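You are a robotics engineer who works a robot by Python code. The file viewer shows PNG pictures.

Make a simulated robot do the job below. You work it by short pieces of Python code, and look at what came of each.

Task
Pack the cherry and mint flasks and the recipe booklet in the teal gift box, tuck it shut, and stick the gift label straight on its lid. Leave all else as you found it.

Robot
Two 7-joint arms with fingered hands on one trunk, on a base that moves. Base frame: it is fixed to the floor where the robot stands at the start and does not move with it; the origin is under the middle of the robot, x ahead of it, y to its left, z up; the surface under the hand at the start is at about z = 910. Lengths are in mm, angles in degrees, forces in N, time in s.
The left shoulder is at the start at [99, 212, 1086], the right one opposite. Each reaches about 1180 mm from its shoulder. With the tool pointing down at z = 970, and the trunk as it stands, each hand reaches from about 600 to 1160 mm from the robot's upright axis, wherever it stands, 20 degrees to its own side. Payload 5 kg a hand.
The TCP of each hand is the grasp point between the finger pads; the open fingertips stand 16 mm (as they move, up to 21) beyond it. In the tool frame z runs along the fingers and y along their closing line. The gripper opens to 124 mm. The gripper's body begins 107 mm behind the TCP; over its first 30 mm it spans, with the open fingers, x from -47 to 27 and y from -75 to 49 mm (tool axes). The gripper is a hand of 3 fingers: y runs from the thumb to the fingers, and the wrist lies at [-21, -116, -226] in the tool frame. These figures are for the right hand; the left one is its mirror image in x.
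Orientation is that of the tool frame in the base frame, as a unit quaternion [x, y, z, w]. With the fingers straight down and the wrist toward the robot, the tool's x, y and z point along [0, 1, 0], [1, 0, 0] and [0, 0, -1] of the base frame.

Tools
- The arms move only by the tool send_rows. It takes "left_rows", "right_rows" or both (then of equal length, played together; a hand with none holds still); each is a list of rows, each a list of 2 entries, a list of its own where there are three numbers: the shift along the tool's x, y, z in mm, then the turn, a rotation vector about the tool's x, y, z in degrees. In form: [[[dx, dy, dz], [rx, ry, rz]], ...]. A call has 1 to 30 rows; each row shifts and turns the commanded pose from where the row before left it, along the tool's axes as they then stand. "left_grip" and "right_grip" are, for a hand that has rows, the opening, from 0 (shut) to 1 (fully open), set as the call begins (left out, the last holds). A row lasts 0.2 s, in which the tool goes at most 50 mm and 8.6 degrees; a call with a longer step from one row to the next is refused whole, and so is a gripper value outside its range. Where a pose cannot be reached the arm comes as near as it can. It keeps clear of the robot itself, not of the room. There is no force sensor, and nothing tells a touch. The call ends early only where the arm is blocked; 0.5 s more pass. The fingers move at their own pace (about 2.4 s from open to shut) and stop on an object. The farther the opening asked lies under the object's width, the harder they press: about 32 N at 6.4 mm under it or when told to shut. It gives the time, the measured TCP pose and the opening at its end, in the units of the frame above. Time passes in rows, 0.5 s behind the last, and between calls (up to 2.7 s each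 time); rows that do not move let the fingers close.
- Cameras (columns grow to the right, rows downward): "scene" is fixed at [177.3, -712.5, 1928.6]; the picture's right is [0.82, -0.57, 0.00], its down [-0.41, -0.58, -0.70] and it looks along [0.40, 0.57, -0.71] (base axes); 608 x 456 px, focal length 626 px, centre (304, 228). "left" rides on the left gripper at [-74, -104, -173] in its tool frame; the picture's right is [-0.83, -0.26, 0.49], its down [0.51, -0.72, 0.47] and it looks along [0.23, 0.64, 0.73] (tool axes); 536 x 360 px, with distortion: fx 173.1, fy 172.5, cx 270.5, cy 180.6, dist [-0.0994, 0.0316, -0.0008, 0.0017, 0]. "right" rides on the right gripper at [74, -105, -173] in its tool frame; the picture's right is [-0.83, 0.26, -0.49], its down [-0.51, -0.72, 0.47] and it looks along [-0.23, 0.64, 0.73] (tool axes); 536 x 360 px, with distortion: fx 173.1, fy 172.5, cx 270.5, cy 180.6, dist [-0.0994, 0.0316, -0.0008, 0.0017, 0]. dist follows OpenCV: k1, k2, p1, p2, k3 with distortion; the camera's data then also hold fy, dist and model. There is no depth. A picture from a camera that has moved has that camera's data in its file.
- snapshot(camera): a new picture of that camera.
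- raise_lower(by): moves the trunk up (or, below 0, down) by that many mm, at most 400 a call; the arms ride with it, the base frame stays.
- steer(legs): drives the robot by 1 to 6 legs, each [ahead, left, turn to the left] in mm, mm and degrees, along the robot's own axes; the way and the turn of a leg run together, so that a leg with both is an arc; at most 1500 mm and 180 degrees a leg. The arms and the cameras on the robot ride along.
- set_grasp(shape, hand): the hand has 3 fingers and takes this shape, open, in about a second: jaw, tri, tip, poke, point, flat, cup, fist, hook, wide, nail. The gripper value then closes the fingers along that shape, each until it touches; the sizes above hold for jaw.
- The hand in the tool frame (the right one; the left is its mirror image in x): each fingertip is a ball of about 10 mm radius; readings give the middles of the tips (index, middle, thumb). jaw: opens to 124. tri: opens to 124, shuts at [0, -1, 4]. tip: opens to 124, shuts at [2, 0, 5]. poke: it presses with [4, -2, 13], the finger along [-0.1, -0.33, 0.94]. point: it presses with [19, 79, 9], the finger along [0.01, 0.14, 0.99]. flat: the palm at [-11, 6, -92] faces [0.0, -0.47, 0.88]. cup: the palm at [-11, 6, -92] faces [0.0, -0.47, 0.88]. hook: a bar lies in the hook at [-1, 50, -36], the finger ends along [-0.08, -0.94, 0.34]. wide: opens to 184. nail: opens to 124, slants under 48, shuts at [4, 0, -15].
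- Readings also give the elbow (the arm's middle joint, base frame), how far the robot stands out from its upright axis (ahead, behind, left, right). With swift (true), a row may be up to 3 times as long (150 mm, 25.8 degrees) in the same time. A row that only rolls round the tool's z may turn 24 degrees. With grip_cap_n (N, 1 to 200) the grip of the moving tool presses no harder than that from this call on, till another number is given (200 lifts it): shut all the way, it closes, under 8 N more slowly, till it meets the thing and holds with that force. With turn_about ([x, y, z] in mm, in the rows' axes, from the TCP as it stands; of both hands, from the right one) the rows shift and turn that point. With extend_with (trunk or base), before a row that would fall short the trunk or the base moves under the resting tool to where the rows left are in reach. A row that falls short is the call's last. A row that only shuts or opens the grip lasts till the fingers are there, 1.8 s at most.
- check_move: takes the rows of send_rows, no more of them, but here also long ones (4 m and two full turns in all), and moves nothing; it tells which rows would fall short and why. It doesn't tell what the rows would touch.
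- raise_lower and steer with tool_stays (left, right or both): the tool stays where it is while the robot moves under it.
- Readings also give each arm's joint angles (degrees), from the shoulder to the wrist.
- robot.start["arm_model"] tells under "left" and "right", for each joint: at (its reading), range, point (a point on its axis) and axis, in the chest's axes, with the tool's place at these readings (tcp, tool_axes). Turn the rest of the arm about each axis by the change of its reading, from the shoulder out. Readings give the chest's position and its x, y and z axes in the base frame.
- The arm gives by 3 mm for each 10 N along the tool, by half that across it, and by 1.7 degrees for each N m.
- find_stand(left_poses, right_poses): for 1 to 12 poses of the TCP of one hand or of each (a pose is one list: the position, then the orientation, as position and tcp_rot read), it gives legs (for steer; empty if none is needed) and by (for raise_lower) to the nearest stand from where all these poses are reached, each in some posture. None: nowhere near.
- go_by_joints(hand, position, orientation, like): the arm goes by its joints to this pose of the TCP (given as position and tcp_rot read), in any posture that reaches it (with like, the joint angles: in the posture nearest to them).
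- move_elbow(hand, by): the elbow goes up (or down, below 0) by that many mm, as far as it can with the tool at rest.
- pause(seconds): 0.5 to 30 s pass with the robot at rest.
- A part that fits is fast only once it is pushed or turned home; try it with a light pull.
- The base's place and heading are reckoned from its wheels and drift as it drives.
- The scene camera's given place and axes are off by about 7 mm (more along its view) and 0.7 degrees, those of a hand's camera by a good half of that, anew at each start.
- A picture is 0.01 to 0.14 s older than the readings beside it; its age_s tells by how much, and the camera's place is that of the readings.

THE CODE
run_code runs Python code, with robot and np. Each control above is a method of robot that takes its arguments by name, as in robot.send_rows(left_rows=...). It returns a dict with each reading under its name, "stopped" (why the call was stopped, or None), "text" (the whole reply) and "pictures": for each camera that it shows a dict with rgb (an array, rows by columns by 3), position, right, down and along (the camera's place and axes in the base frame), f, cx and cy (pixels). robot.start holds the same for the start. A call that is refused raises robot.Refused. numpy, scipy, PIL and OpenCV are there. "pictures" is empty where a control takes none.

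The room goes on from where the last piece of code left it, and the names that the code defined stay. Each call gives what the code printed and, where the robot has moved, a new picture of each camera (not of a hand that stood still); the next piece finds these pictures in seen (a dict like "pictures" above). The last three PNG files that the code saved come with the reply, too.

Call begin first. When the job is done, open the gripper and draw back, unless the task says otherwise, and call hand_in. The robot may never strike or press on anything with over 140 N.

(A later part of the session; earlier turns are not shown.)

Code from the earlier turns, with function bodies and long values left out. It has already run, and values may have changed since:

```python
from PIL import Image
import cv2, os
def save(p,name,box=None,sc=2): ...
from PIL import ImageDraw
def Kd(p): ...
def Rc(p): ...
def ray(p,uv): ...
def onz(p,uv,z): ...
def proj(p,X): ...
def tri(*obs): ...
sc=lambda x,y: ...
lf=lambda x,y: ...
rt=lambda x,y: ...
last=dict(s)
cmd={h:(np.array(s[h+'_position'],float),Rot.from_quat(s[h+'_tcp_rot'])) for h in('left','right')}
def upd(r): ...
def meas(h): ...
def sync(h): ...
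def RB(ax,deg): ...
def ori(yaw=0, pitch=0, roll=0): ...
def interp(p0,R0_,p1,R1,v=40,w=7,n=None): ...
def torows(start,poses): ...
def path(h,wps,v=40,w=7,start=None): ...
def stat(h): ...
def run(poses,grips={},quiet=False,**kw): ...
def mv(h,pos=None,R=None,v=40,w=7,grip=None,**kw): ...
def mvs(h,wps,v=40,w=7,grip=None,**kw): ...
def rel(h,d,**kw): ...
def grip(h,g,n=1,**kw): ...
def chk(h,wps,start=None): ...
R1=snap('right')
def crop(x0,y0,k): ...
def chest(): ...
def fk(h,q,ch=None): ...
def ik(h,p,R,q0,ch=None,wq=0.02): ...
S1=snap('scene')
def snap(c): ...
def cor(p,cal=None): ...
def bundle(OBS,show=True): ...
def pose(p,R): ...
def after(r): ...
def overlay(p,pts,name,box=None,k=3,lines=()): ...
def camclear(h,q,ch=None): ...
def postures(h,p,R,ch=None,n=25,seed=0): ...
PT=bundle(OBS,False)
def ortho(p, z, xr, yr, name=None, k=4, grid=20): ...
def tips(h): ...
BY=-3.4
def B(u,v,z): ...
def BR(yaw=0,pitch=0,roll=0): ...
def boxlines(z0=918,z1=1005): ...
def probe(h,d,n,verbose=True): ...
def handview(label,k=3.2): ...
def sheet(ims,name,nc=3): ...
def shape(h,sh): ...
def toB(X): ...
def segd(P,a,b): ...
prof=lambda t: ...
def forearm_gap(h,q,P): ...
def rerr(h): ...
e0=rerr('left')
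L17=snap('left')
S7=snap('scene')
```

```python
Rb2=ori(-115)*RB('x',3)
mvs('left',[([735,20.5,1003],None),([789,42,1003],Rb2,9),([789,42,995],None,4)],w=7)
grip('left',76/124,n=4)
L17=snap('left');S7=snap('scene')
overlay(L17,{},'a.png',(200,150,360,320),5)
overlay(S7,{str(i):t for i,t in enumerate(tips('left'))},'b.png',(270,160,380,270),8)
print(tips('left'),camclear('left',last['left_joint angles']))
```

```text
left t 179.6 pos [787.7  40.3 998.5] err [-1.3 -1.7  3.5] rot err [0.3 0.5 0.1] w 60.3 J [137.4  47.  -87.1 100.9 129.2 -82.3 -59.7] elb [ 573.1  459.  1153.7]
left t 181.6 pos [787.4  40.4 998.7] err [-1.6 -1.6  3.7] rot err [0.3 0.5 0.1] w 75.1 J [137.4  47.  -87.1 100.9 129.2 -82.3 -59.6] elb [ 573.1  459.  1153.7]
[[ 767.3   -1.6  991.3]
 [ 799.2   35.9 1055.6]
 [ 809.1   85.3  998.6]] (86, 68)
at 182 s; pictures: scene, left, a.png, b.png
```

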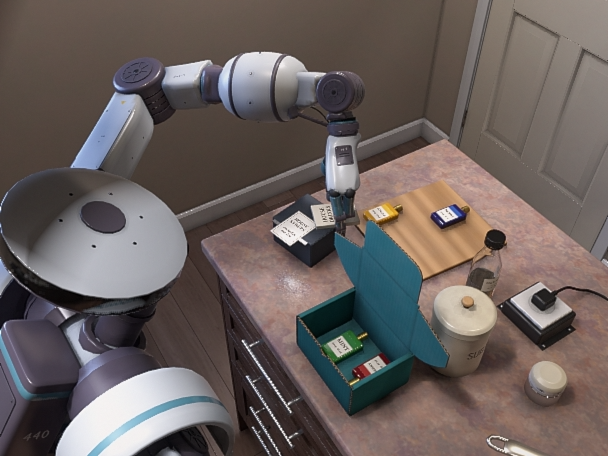

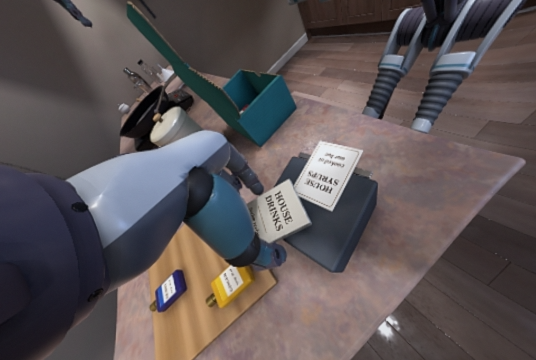

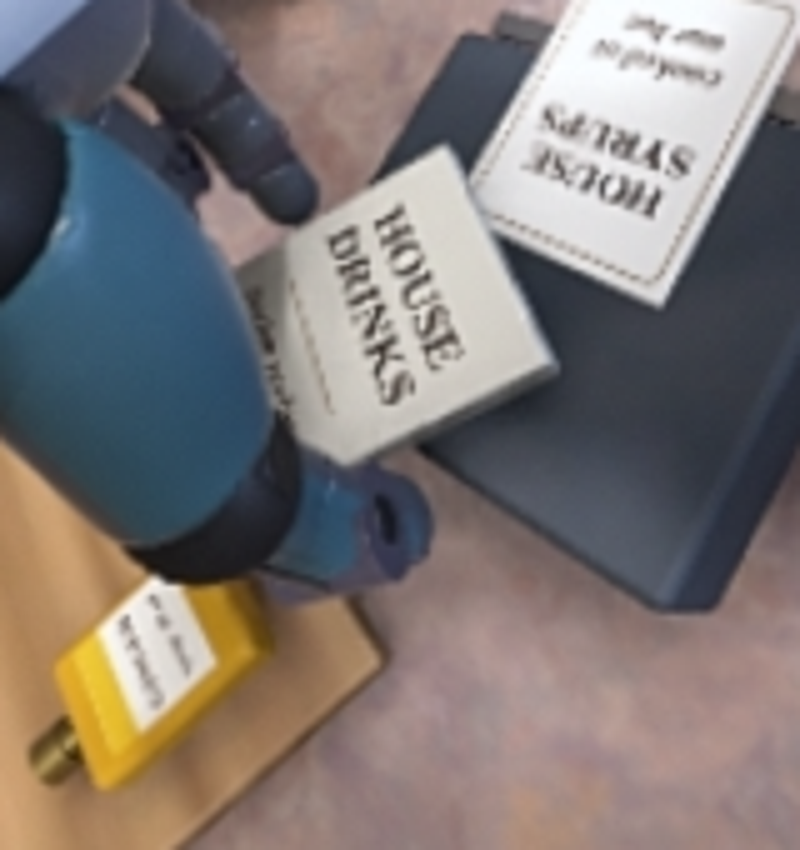

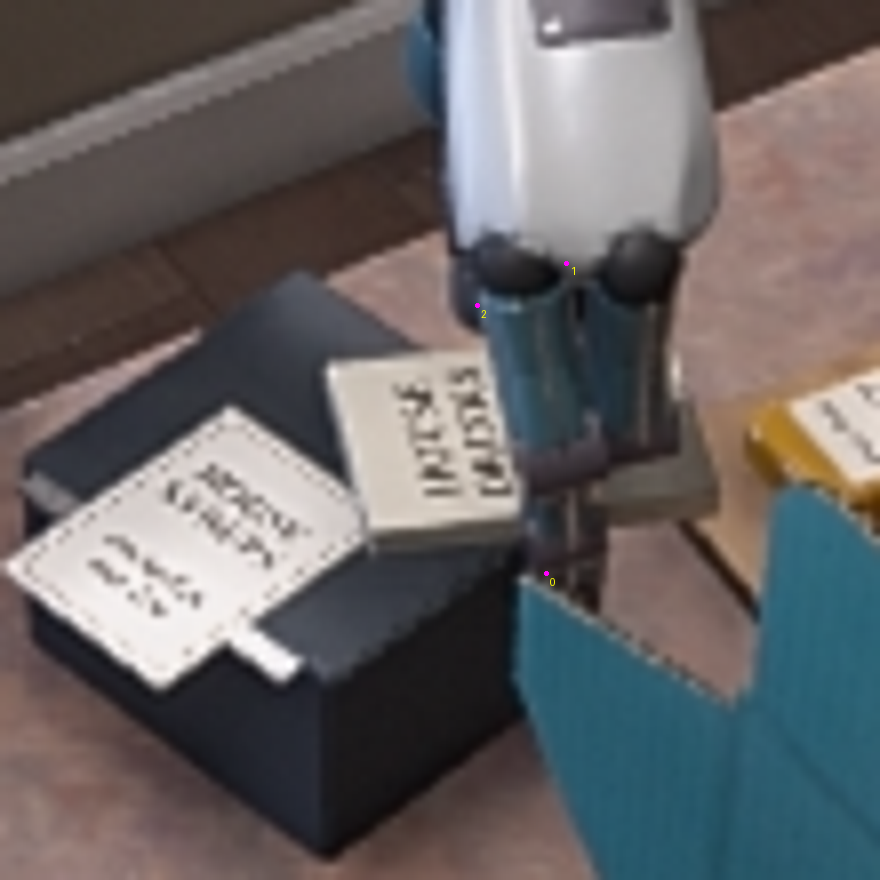

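```python
Rb3=ori(-115)*RB('x',-1.4)
mv('left',[789,42,990],Rb3,v=3)
grip('left',0,n=1,grip_cap_n=12);grip('left',0,n=3);print(last['left_fingertips'],tips('left'))
rel('left',[0,0,8],v=4)
La=snap('left');ta=last['left_fingertips']
upd(robot.pause(seconds=8));Lb=snap('left');print(ta,last['left_fingertips'],last['left_grip_width'])
ims=[]
for p in(La,Lb): overlay(p,{},'t.png',(220,160,340,280),6);ims.append(Image.open('t.png').copy())
os.remove('t.png');sheet(ims,'a.png',2)
```

```text
left t 182.4 pos [787.7  38.7 993.7] err [-1.3 -3.3  3.7] rot err [ 0.4  0.1 -0.1] w 75.1 J [135.2  48.1 -85.9 100.4 131.4 -81.1 -61.7] elb [ 569.   464.4 1137.5]
left t 183.9 pos [787.5  38.4 994. ] err [-1.5 -3.6  4. ] rot err [-0.1  0.3 -0.1] w 59.3 J [135.   48.2 -85.7 100.3 131.7 -81.1 -61.8] elb [ 571.7  466.9 1137.4]
left t 184.7 pos [787.5  38.3 994. ] err [-1.5 -3.7  4. ] rot err [0.1 0.4 0. ] w 59.1 J [135.   48.2 -85.7 100.3 131.7 -81.1 -61.8] elb [ 571.7  466.9 1137.4]
[[0.2, 39.5, 5.4], [12.4, -4.1, -70.7], [-0.3, -39.6, 2.7]] [[ 770.9    2.3  989.6]
 [ 801.7   38.3 1064.5]
 [ 803.9   74.3  990.3]]
left t 185.4 pos [ 787.9   39.1 1001.4] err [-1.1 -2.9  3.4] rot err [-0.   0.4  0.2] w 59.1 J [135.3  48.  -85.3 100.  132.  -81.6 -61.5] elb [ 568.2  467.5 1140.1]
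[[0.2, 39.5, 5.4], [12.4, -4.1, -70.7], [-0.1, -39.8, 3.3]] [[0.2, 39.5, 5.4], [12.4, -4.1, -70.7], [-0.1, -39.8, 3.3]] 59.1
at 193 s; pictures: scene, left, a.png
```

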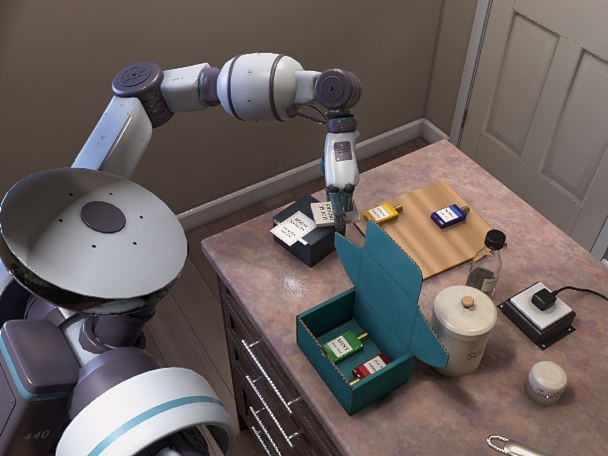

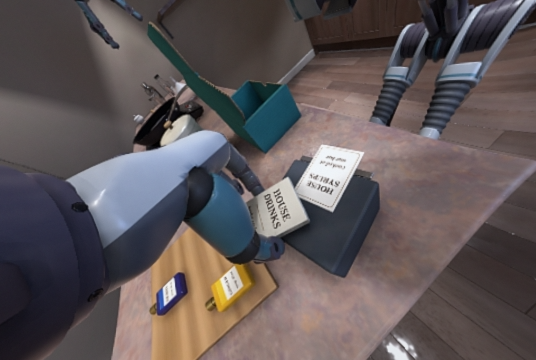

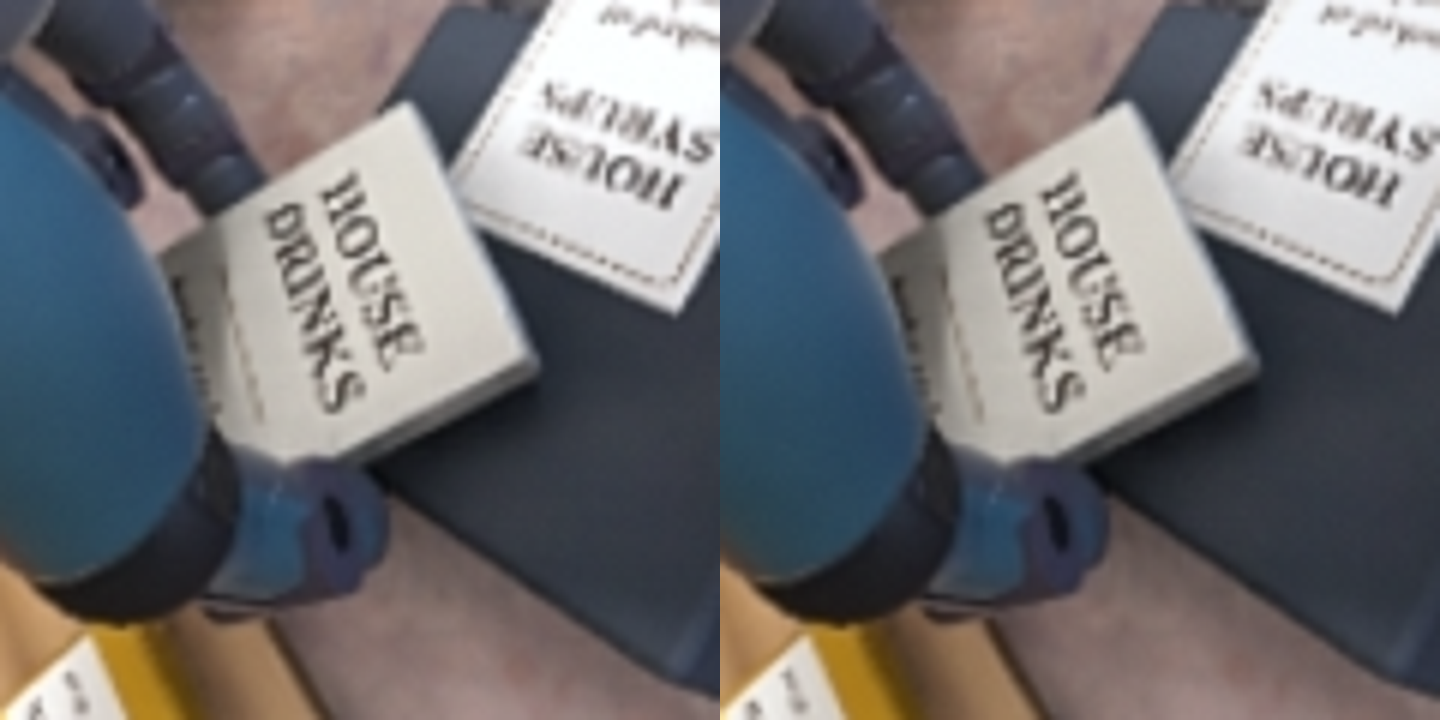

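```python
Rk=BR(-90,3)*RB('x',-1.4)
mvs('left',[([780,40,1030],None,12),([620,20,1040],Rk,25),(B(-12,-100+100,1040),None,25)],w=5)
L9=snap('left');S4=snap('scene')
overlay(L9,{},'a.png',(150,60,450,360),3.5,boxlines())
overlay(S4,{},'b.png',(260,200,460,430),4.5,boxlines()[:1])
```

```text
left t 198.2 pos [ 613.2 -233.8 1043.3] err [-0.8 -2.   3.3] rot err [ 0.   0.4 -0. ] w 59.1 J [150.9  28.3 -89.9 122.3 111.7 -50.    0.3] elb [ 625.4  327.5 1263.1]
at 198 s; pictures: scene, left, a.png, b.png
```

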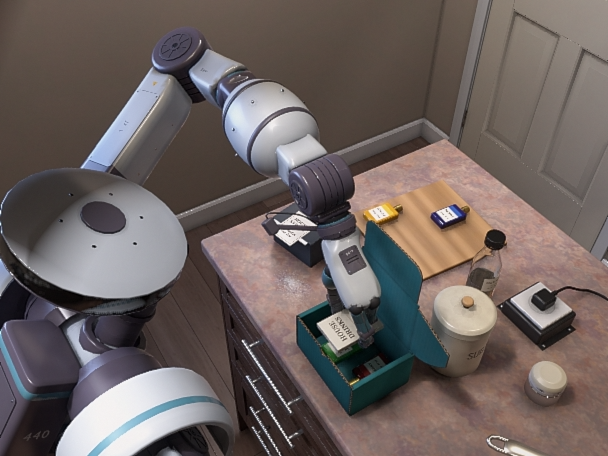

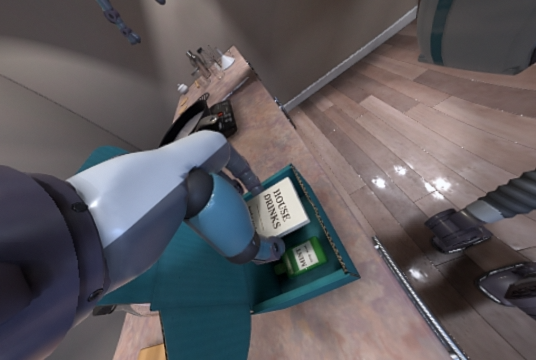

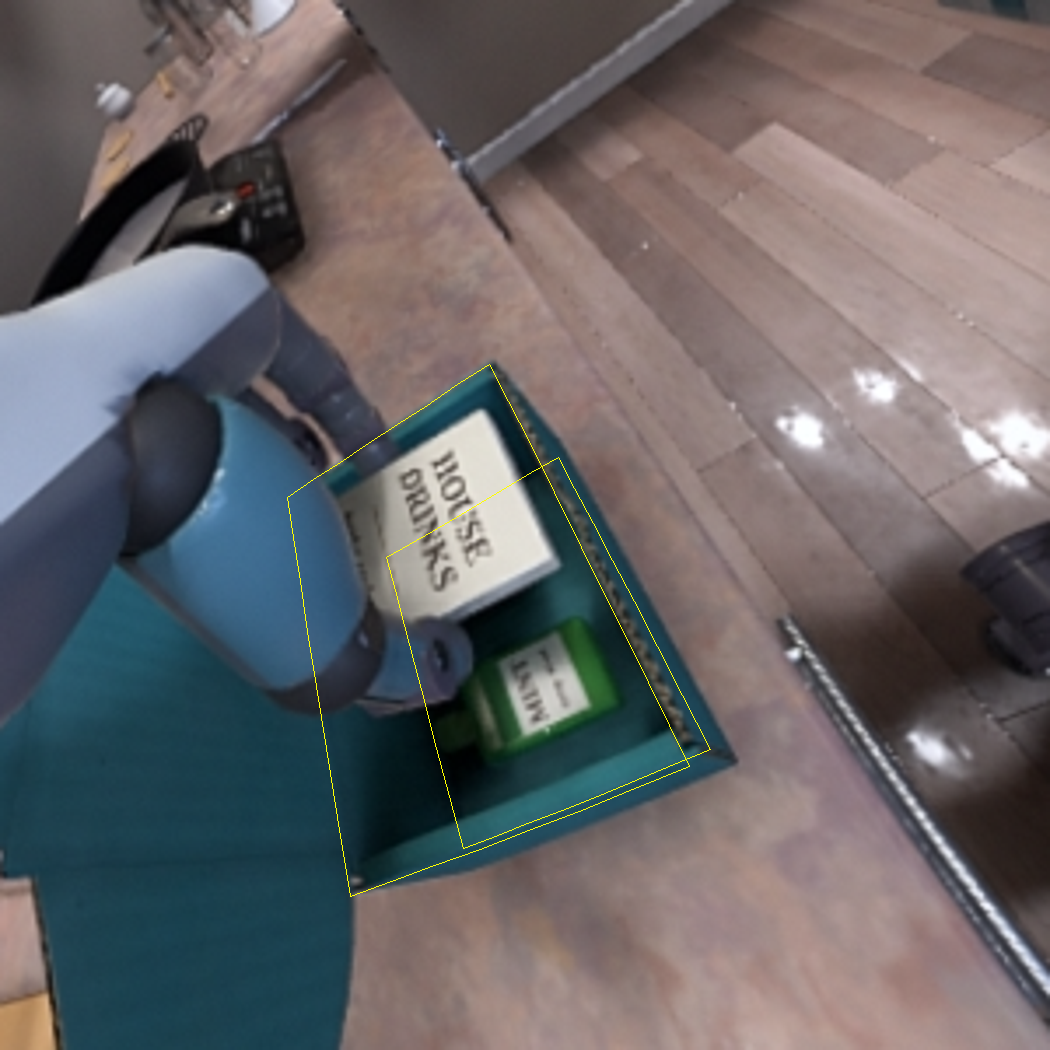

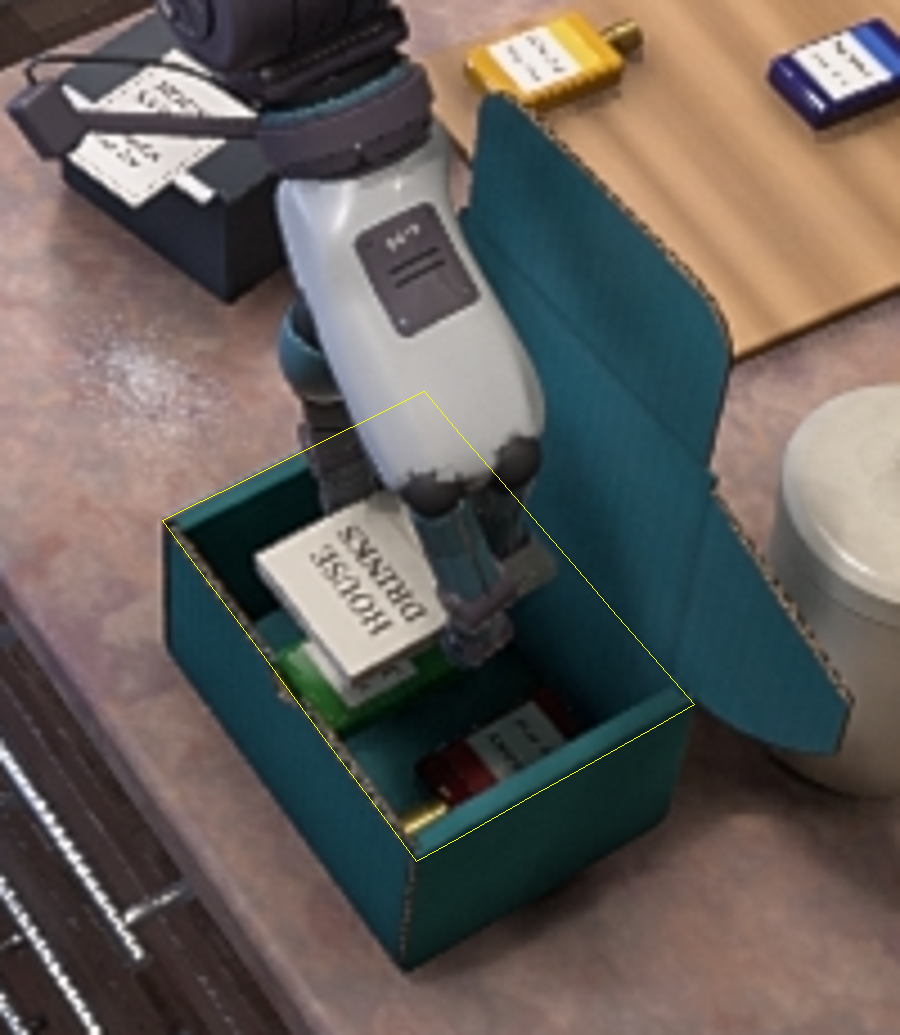

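```python
mvs('left',[(B(7,-1,1025),None,12),(B(8,-1,965),None,12),(B(8,-1,950),None,5)])
grip('left',70/124,n=4)
mvs('left',[(B(6,0,985),None,10),(B(-5,3,1060),BR(-90,6),20)])
L9=snap('left');S4=snap('scene')
overlay(L9,{},'a.png',(150,60,450,360),3.5,boxlines())
overlay(S4,{},'b.png',(260,200,460,430),4.5,boxlines()[:1])
```

```text
left t 201.1 pos [ 632.4 -237.2  952.9] err [-1.5 -3.2  2.9] rot err [ 0.   0.4 -0. ] w 59.1 J [144.9  27.7 -96.5 123.5 101.8 -44.6   1. ] elb [ 646.9  322.7 1221.5]
left t 202.8 pos [ 632.5 -237.2  952.9] err [-1.4 -3.2  2.9] rot err [ 0.   0.4 -0.1] w 71.0 J [144.9  27.7 -96.5 123.5 101.8 -44.6   1. ] elb [ 646.9  322.7 1221.5]
left t 204.9 pos [ 618.8 -234.  1063.7] err [-2.4 -4.8  3.7] rot err [ 0.1  0.5 -0. ] w 71.0 J [151.7  27.9 -88.2 121.3 110.8 -53.    0.2] elb [ 623.6  323.2 1277.6]
at 205 s; pictures: scene, left, a.png, b.png
```

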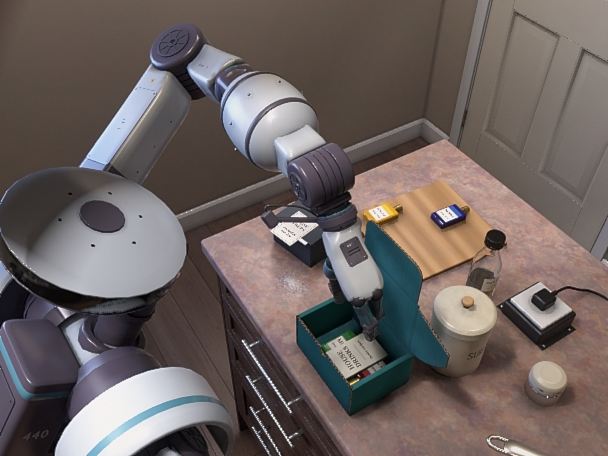

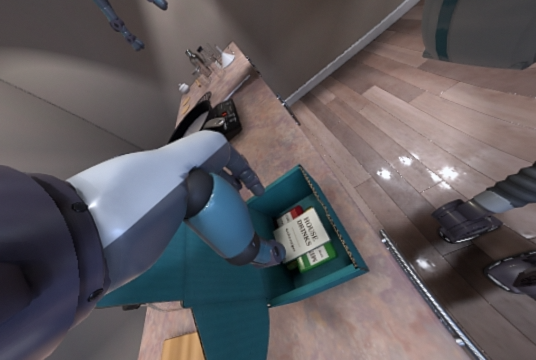

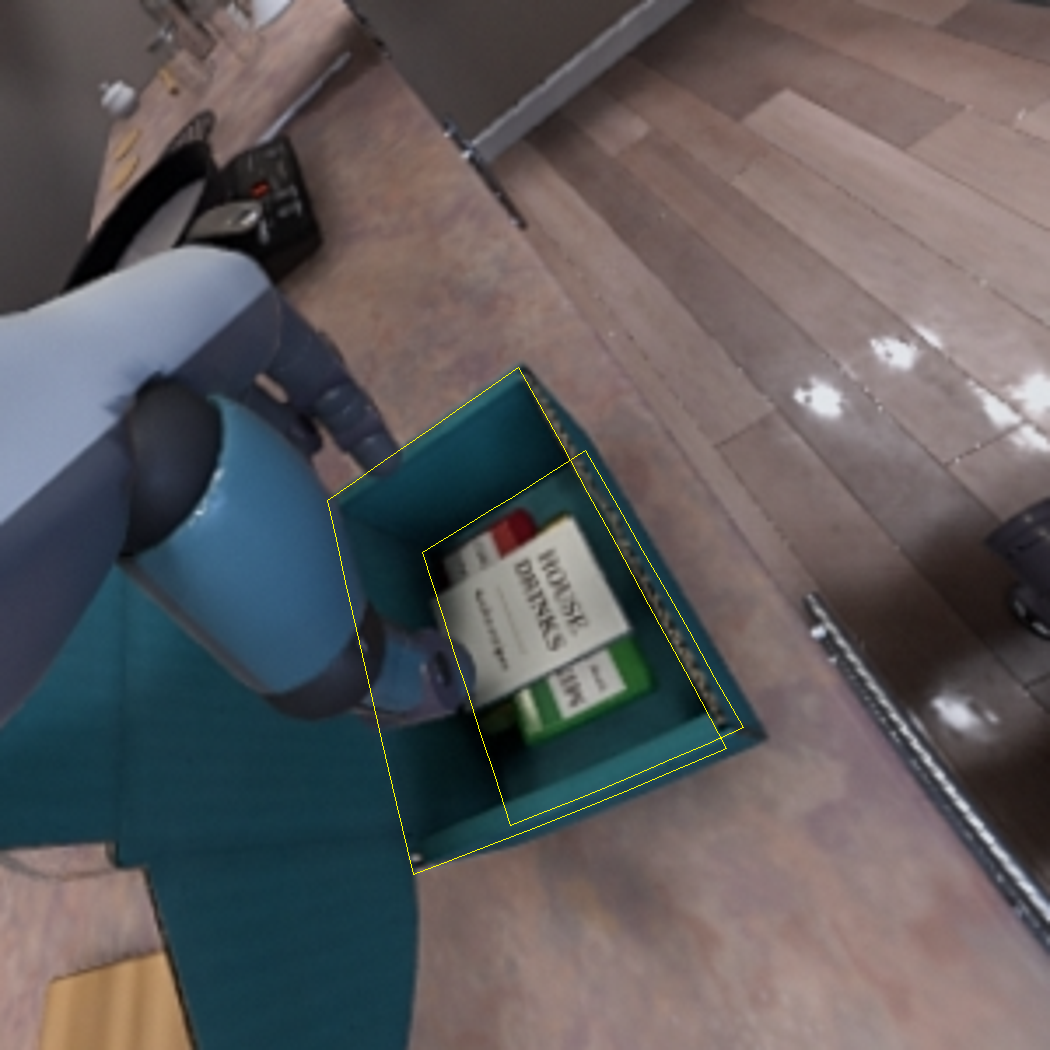

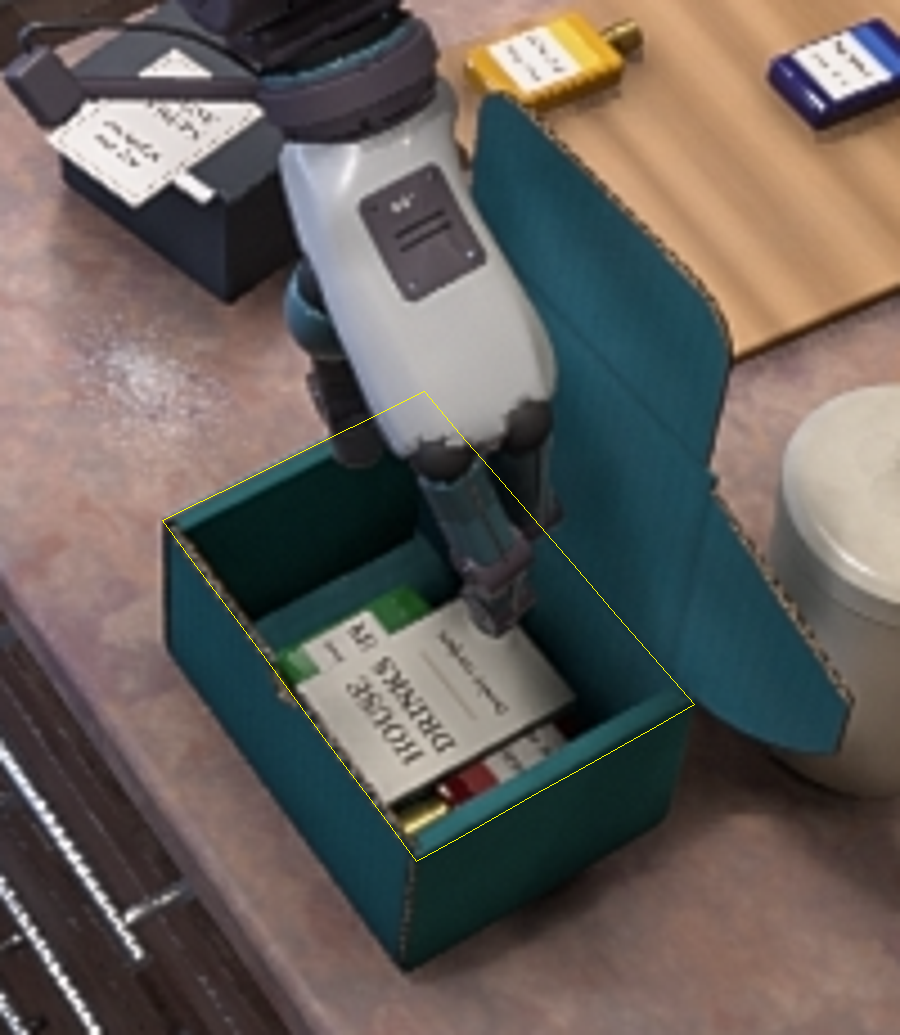

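```python
def rect(p,O,ex,ey,xr,yr,k=3,grid=20):
    xs=np.arange(xr[0],xr[1],1/k);ys=np.arange(yr[1],yr[0],-1/k)
    X,Y=np.meshgrid(xs,ys);W=O+X.reshape(-1,1)*ex+Y.reshape(-1,1)*ey
    uv=proj(cor(p),W).reshape(*X.shape,2).astype(np.float32)
    im=Image.fromarray(cv2.remap(np.clip(p['rgb']*1.3,0,255).astype(np.uint8),uv[...,0],uv[...,1],cv2.INTER_CUBIC));d=ImageDraw.Draw(im)
    for y in range(int(np.ceil(yr[0]/grid))*grid,int(yr[1]),grid):
        v=(yr[1]-y)*k;d.text((0,v-5),str(y),fill=(255,255,0))
        for x in range(int(np.ceil(xr[0]/grid))*grid,int(xr[1]),grid):
            u=(x-xr[0])*k;d.line([u-2,v,u+2,v],fill=(255,255,0));d.line([u,v-2,u,v+2],fill=(255,255,0))
    for x in range(int(np.ceil(xr[0]/grid))*grid,int(xr[1]),grid): d.text(((x-xr[0])*k-8,0),str(x),fill=(255,255,0))
    return im
for k in('lidL','lidR','flapL1','flapL2','flapR1','flapR2','RLt','RRt','FLt','FLb','RLb_in'): print(k,toB(PT[k]+[0,-1.5,0]))
ev=RB('z',BY).apply([0,1,0.]);eu=RB('z',BY).apply([1,0,0.]);ez=np.array([0,0,1.])
O=B(62.5,1.5,1004)
sheet([rect(S1,O,-ev,ez,(-180,180),(-20,220),3.5),rect(R1,O,-ev,ez,(-180,180),(-20,220),3.5)],'a.png',1)
```

```text
lidL [  63.5   78.  1124.9]
lidR [  63.9  -77.3 1124.3]
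flapL1 [  63.3  158.7 1095.5]
flapL2 [  62.3  159.1 1063.4]
flapR1 [  65.9 -156.8 1093.2]
flapR2 [  64.3 -157.7 1063.6]
RLt [  64.4   91.3 1004.2]
RRt [  63.4  -87.4 1005.9]
FLt [ -64.    88.7 1006.9]
FLb [-64.2  89.1 918.6]
RLb_in [ 59.8  81.1 920.4]
at 205 s; pictures: a.png
```

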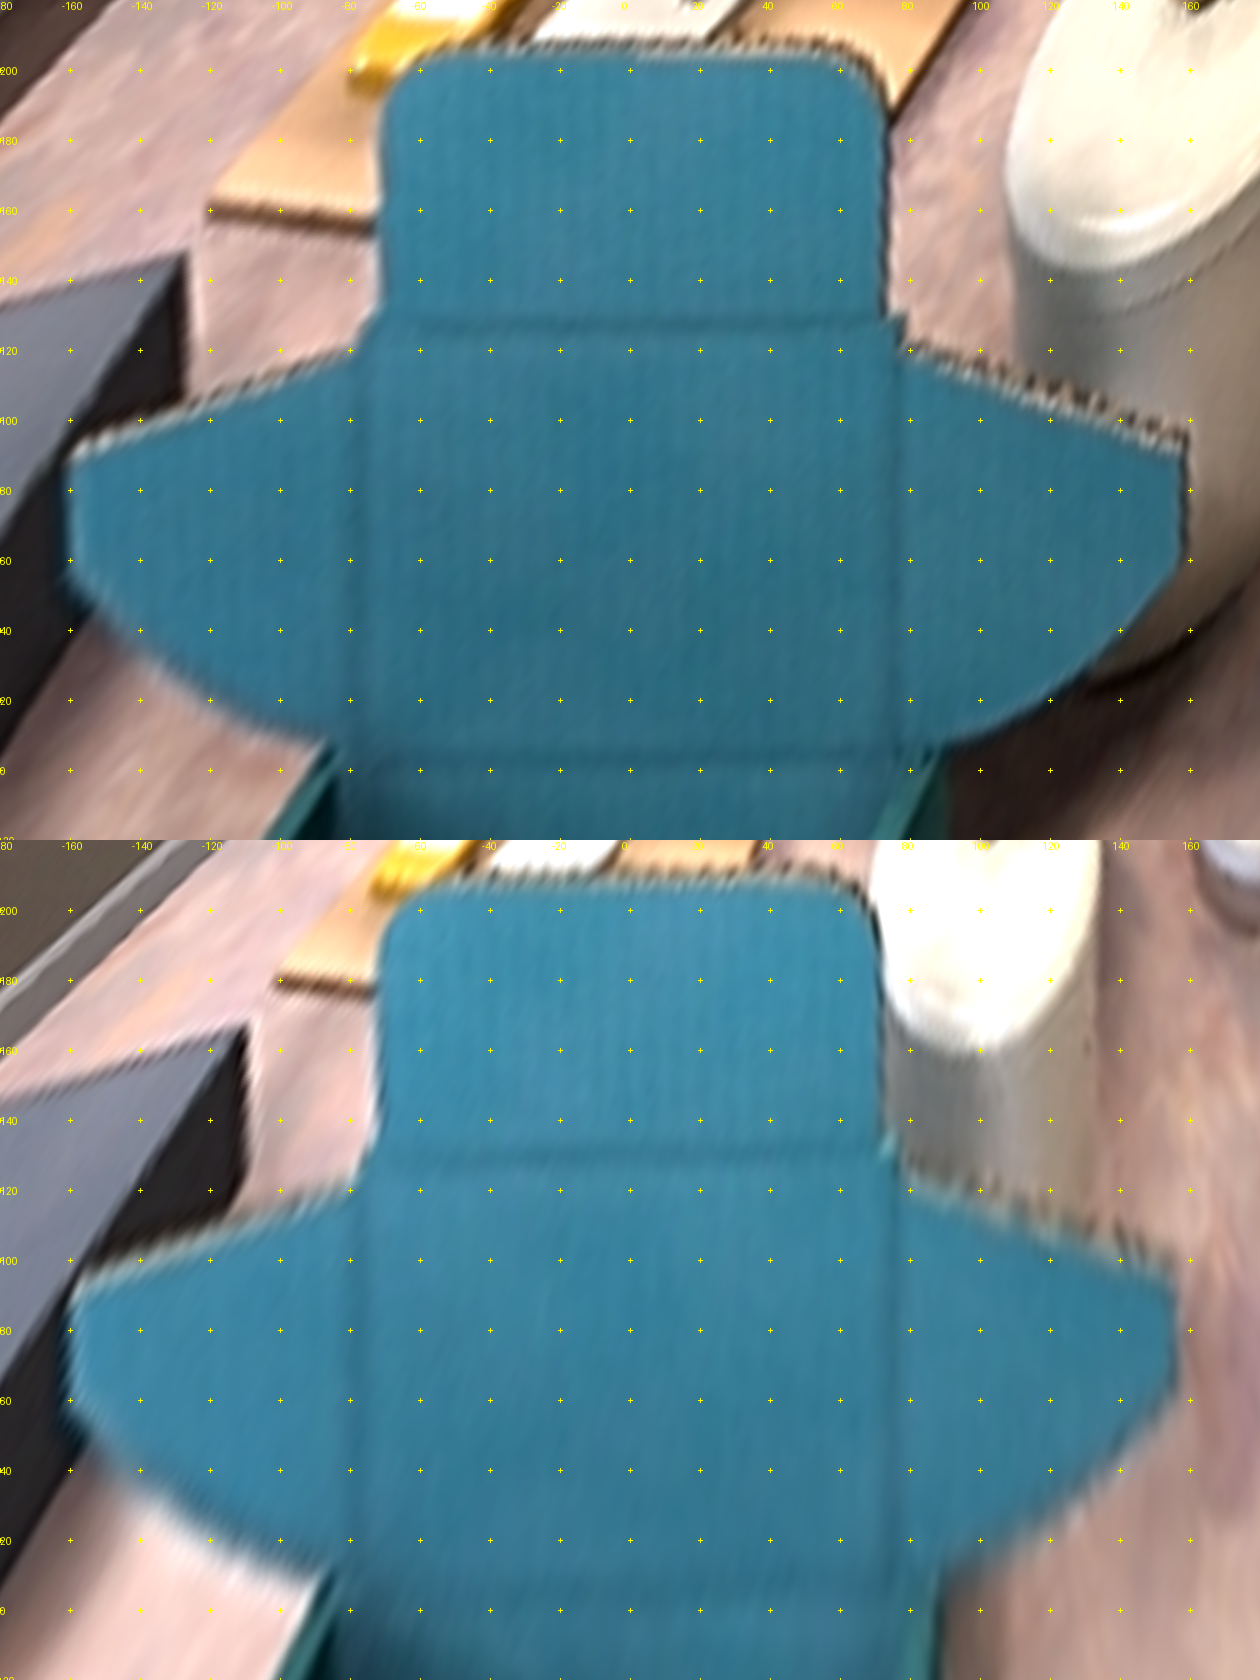

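```python
HU,HZ,LL,HW,TL=62.,1005.5,124.,77.5,77.
def lidframe(al):
    a=np.radians(al);es=np.array([-np.cos(a),0,np.sin(a)]);en=np.array([-np.sin(a),0,-np.cos(a)]) # along lid, inward normal (box axes)
    return np.array([HU,0,HZ]),es,en
def lidpt(al,s_,v,n=0):
    O,es,en=lidframe(al);return O+s_*es+n*en+np.array([0,v,0])
def flappt(al,side,ph,s_,d,out=0):
    O,es,en=lidframe(al);f=np.radians(ph);e=np.array([0,side,0.])
    ed=np.cos(f)*e+np.sin(f)*en;no=np.sin(f)*e-np.cos(f)*en
    return O+s_*es+HW*e+d*ed+out*no
def tuckpt(al,th,d,v=0,out=0):
    O,es,en=lidframe(al);f=np.radians(th);ed=np.cos(f)*es+np.sin(f)*en;no=np.sin(f)*es-np.cos(f)*en
    return O+LL*es+d*ed+out*no+np.array([0,v,0])
FL=[(3,0),(7,20),(19,42),(36,63),(55,81),(88,81),(118,0)]
TK=[(0,72),(57,72),(70,67),(77,52),(77,-52),(70,-67),(57,-72),(0,-72)]
def model(al,pl,pr,th):
    W=lambda L:[B(*x) for x in L]
    return boxlines()[:1]+[W([lidpt(al,0,HW),lidpt(al,LL,HW),lidpt(al,LL,-HW),lidpt(al,0,-HW)]),W([flappt(al,1,pl,*a) for a in FL]),W([flappt(al,-1,pr,*a) for a in FL]),W([tuckpt(al,th,*a) for a in TK])]
mvs('left',[([620,0,1100],BR(-90)),([680,60,1180],BR(-90))])
shape('left','point');print(last['left_fingertips'])
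def tipoff(h): return np.array(last[h+'_fingertips'][0])
def tp(h,X,R,off=None): return (np.array(X)-R.apply(TIP[h] if off is None else off),R)
TIP={'left':tipoff('left')}
w=[tp('left',B(85,145,1150),BR(-90)),tp('left',B(85,145,1075),BR(-90))]
chk('left',w)
mvs('left',[w[0],w[1]+(15,)])
print(toB(tips('left')[0]))
L9=snap('left');S4=snap('scene')
overlay(L9,{},'a.png',(130,40,450,360),3,model(90,0,0,0))
overlay(S4,{},'b.png',(260,170,470,430),4,model(90,0,0,0))
```

```text
left t 207.1 pos [ 677.8   57.5 1184.4] err [-2.2 -2.5  4.4] rot err [-0.1  0.3  0.2] w 71.0 J [150.   55.6 -76.6 110.9 134.6 -82.1 -27.6] elb [ 497.2  508.7 1210.8]
[[-19.2, 80.5, -0.5], [14.7, -9.8, -63.5], [-23.7, 53.2, -29.9]]
every row is in reach
left fingertips at the last pose, as now bent (base frame): [[719.0, -95.0, 1079.0], [757.0, -8.0, 1141.0], [716.0, -67.0, 1107.0]]
left t 210.8 pos [ 743.   -17.5 1078.9] err [-0.4 -3.9  4.4] rot err [0.2 0.3 0.1] w 0.0 J [141.   48.1 -81.3 110.  124.3 -72.3 -28.9] elb [ 559.   464.4 1180. ]
[  86.4  143.8 1079.1]
at 211 s; pictures: scene, left, a.png, b.png
```

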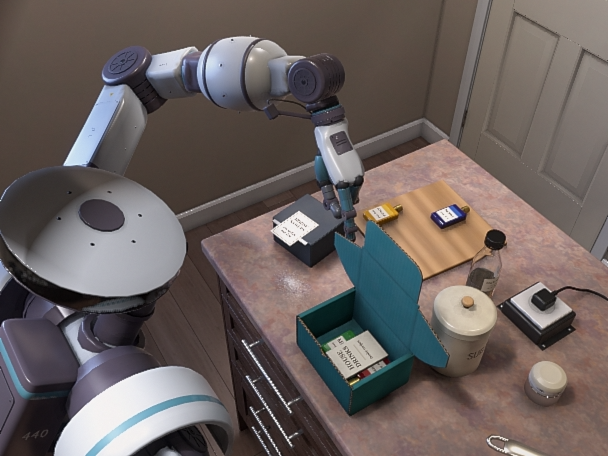

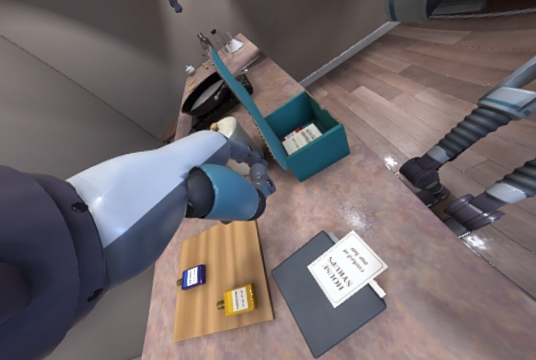

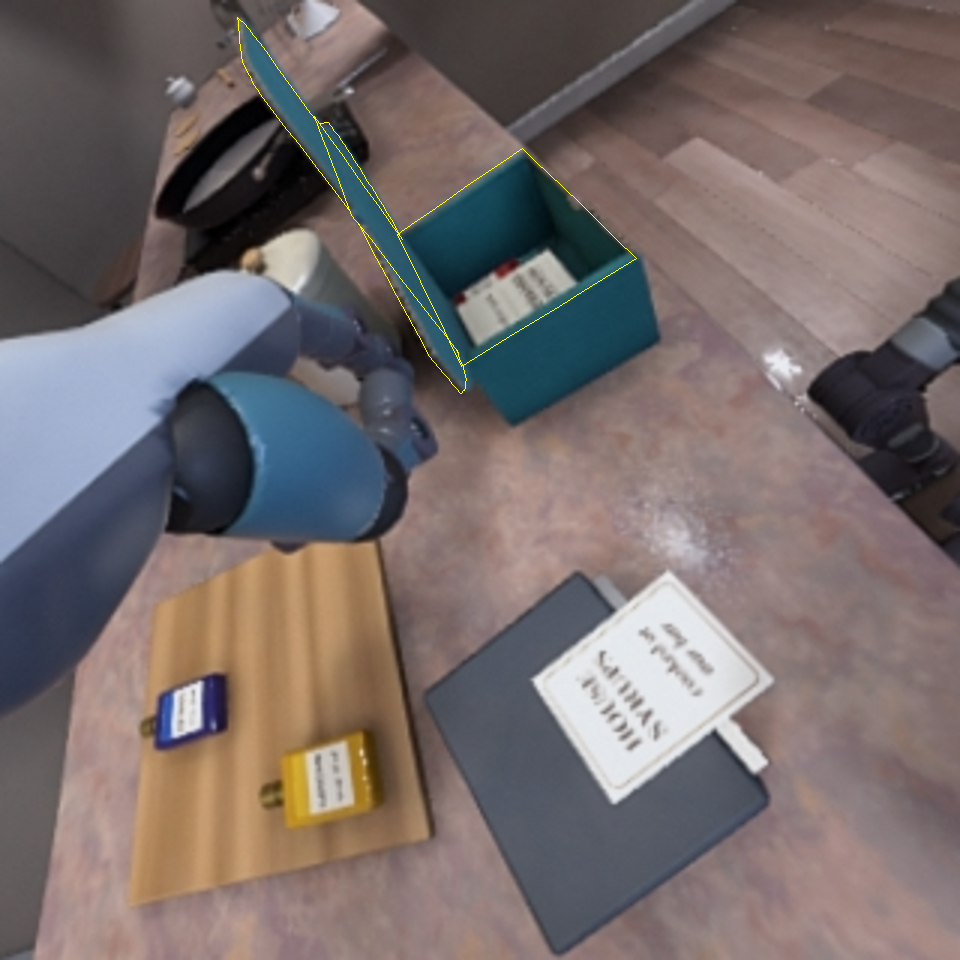

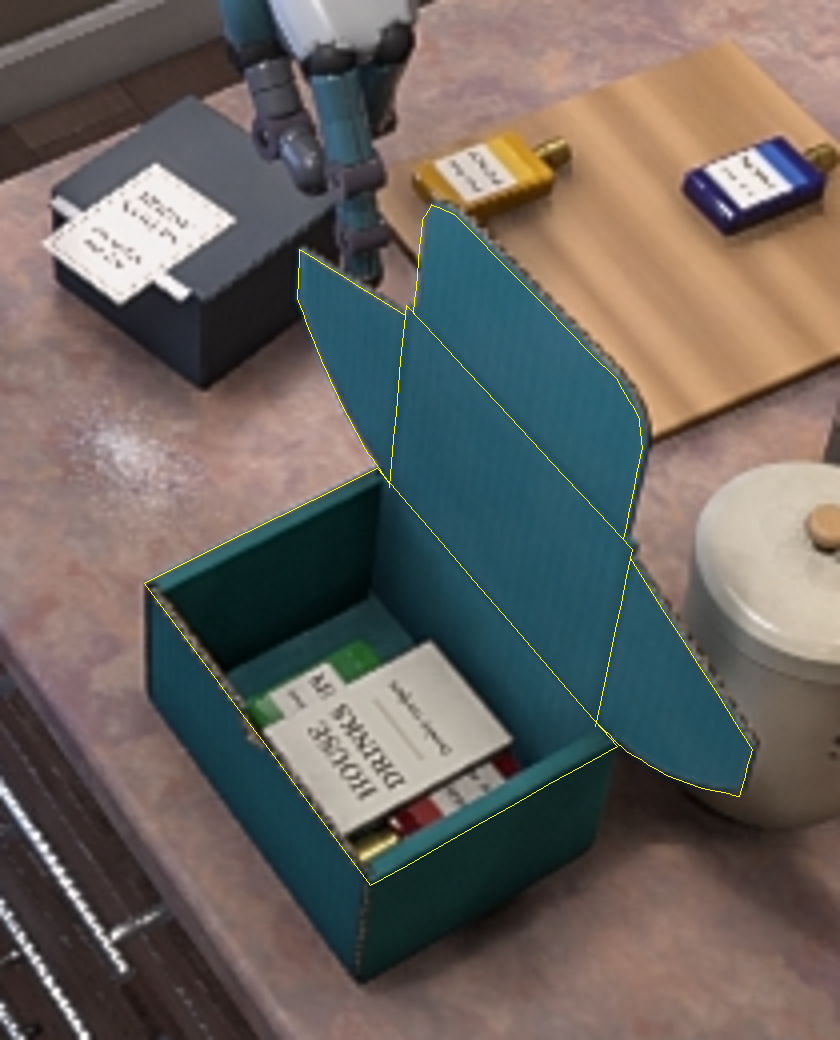

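```python
def resync(h): cmd[h]=(meas(h)[0],cmd[h][1])
resync('left')
def sweepL(ph,al=90,s_=68,d=66): return tp('left',B(*flappt(al,1,ph,s_,d,12)),BR(-90+max(0,ph-40)*0.5))
def look(al,pl,pr,th,hand='left',hbox=(130,40,450,360)):
    global Hn,Sn
    Hn=snap(hand);Sn=snap('scene')
    overlay(Hn,{},'a.png',hbox,3,model(al,pl,pr,th))
    overlay(Sn,{},'b.png',(260,170,470,430),4,model(al,pl,pr,th))
mvs('left',[sweepL(p) for p in(-8,0,10,20,30,40,50)],v=8)
look(90,50,0,0)
```

```text
left t 213.9 pos [ 668.2  -24.3 1071.7] err [-1.5 -0.6 -1.3] rot err [0.2 0.1 0.2] w 0.0 J [141.5  52.5 -80.2 122.5 120.3 -67.7 -15.9] elb [ 531.5  488.6 1187. ]
at 214 s; pictures: scene, left, a.png, b.png
```

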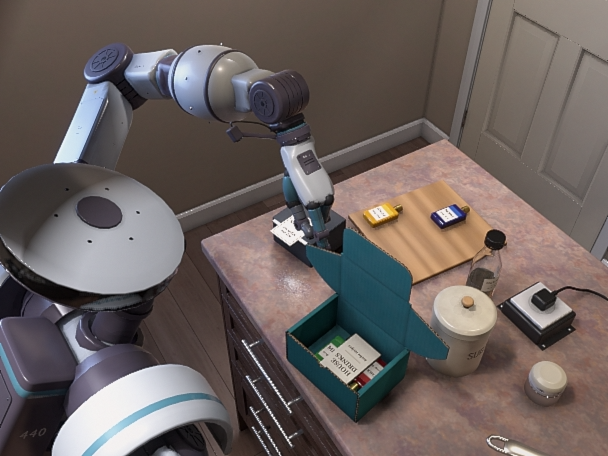

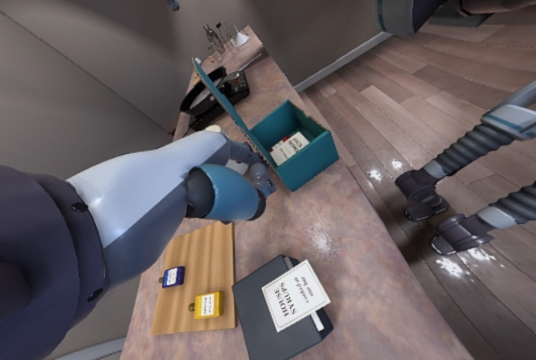

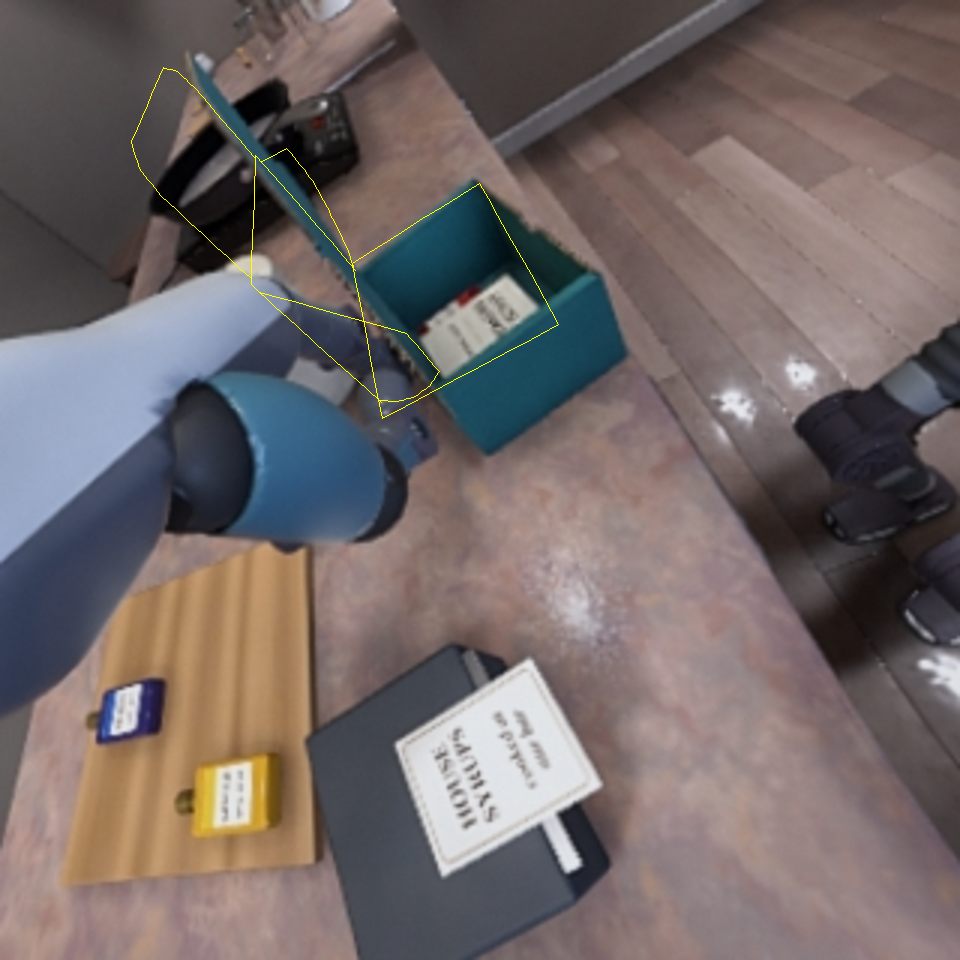

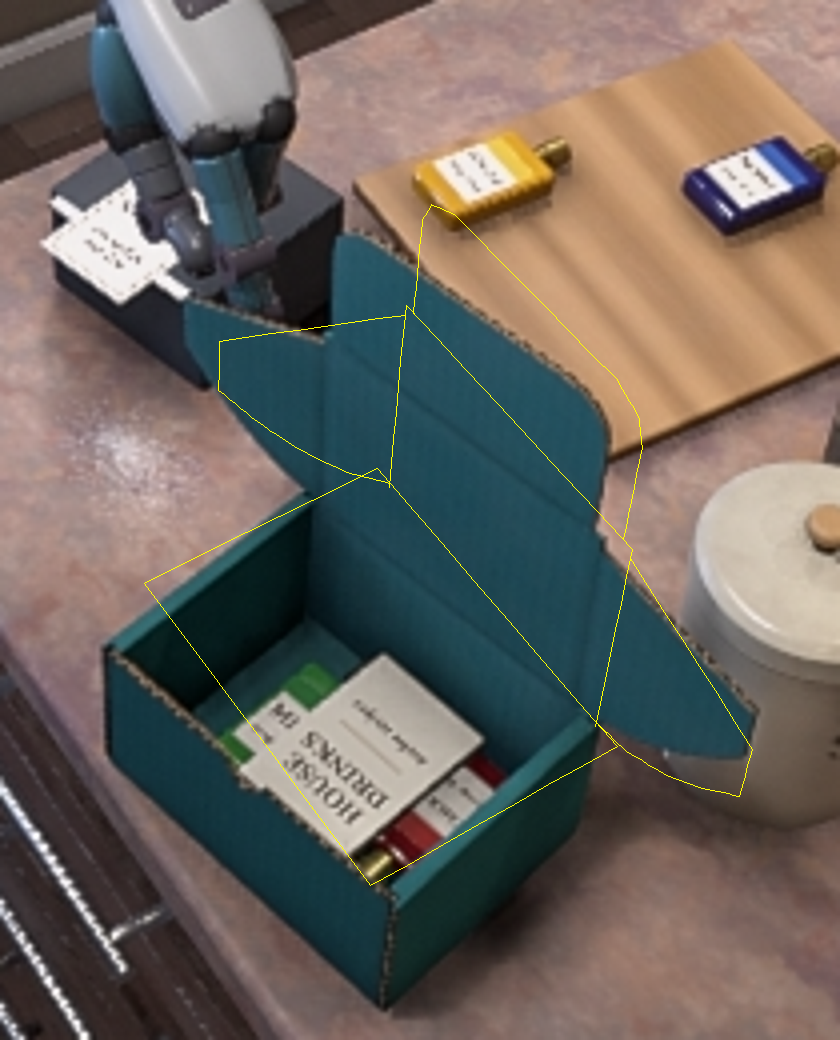

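```python
mvs('left',[sweepL(25),sweepL(0)],v=15)
Hn=snap('left');Sn=snap('scene')
overlay(Hn,{},'a.png',(170,30,400,230),4.5)
overlay(Sn,{},'b.png',(260,190,470,440),4.5)
```

```text
left t 215.4 pos [ 731.6  -13.9 1071.5] err [-0.7  0.5 -1.5] rot err [0.  0.3 0.2] w 0.0 J [140.6  49.2 -80.  111.9 124.2 -72.5 -27.8] elb [ 553.8  473.1 1169.3]
at 215 s; pictures: scene, left, a.png, b.png
```

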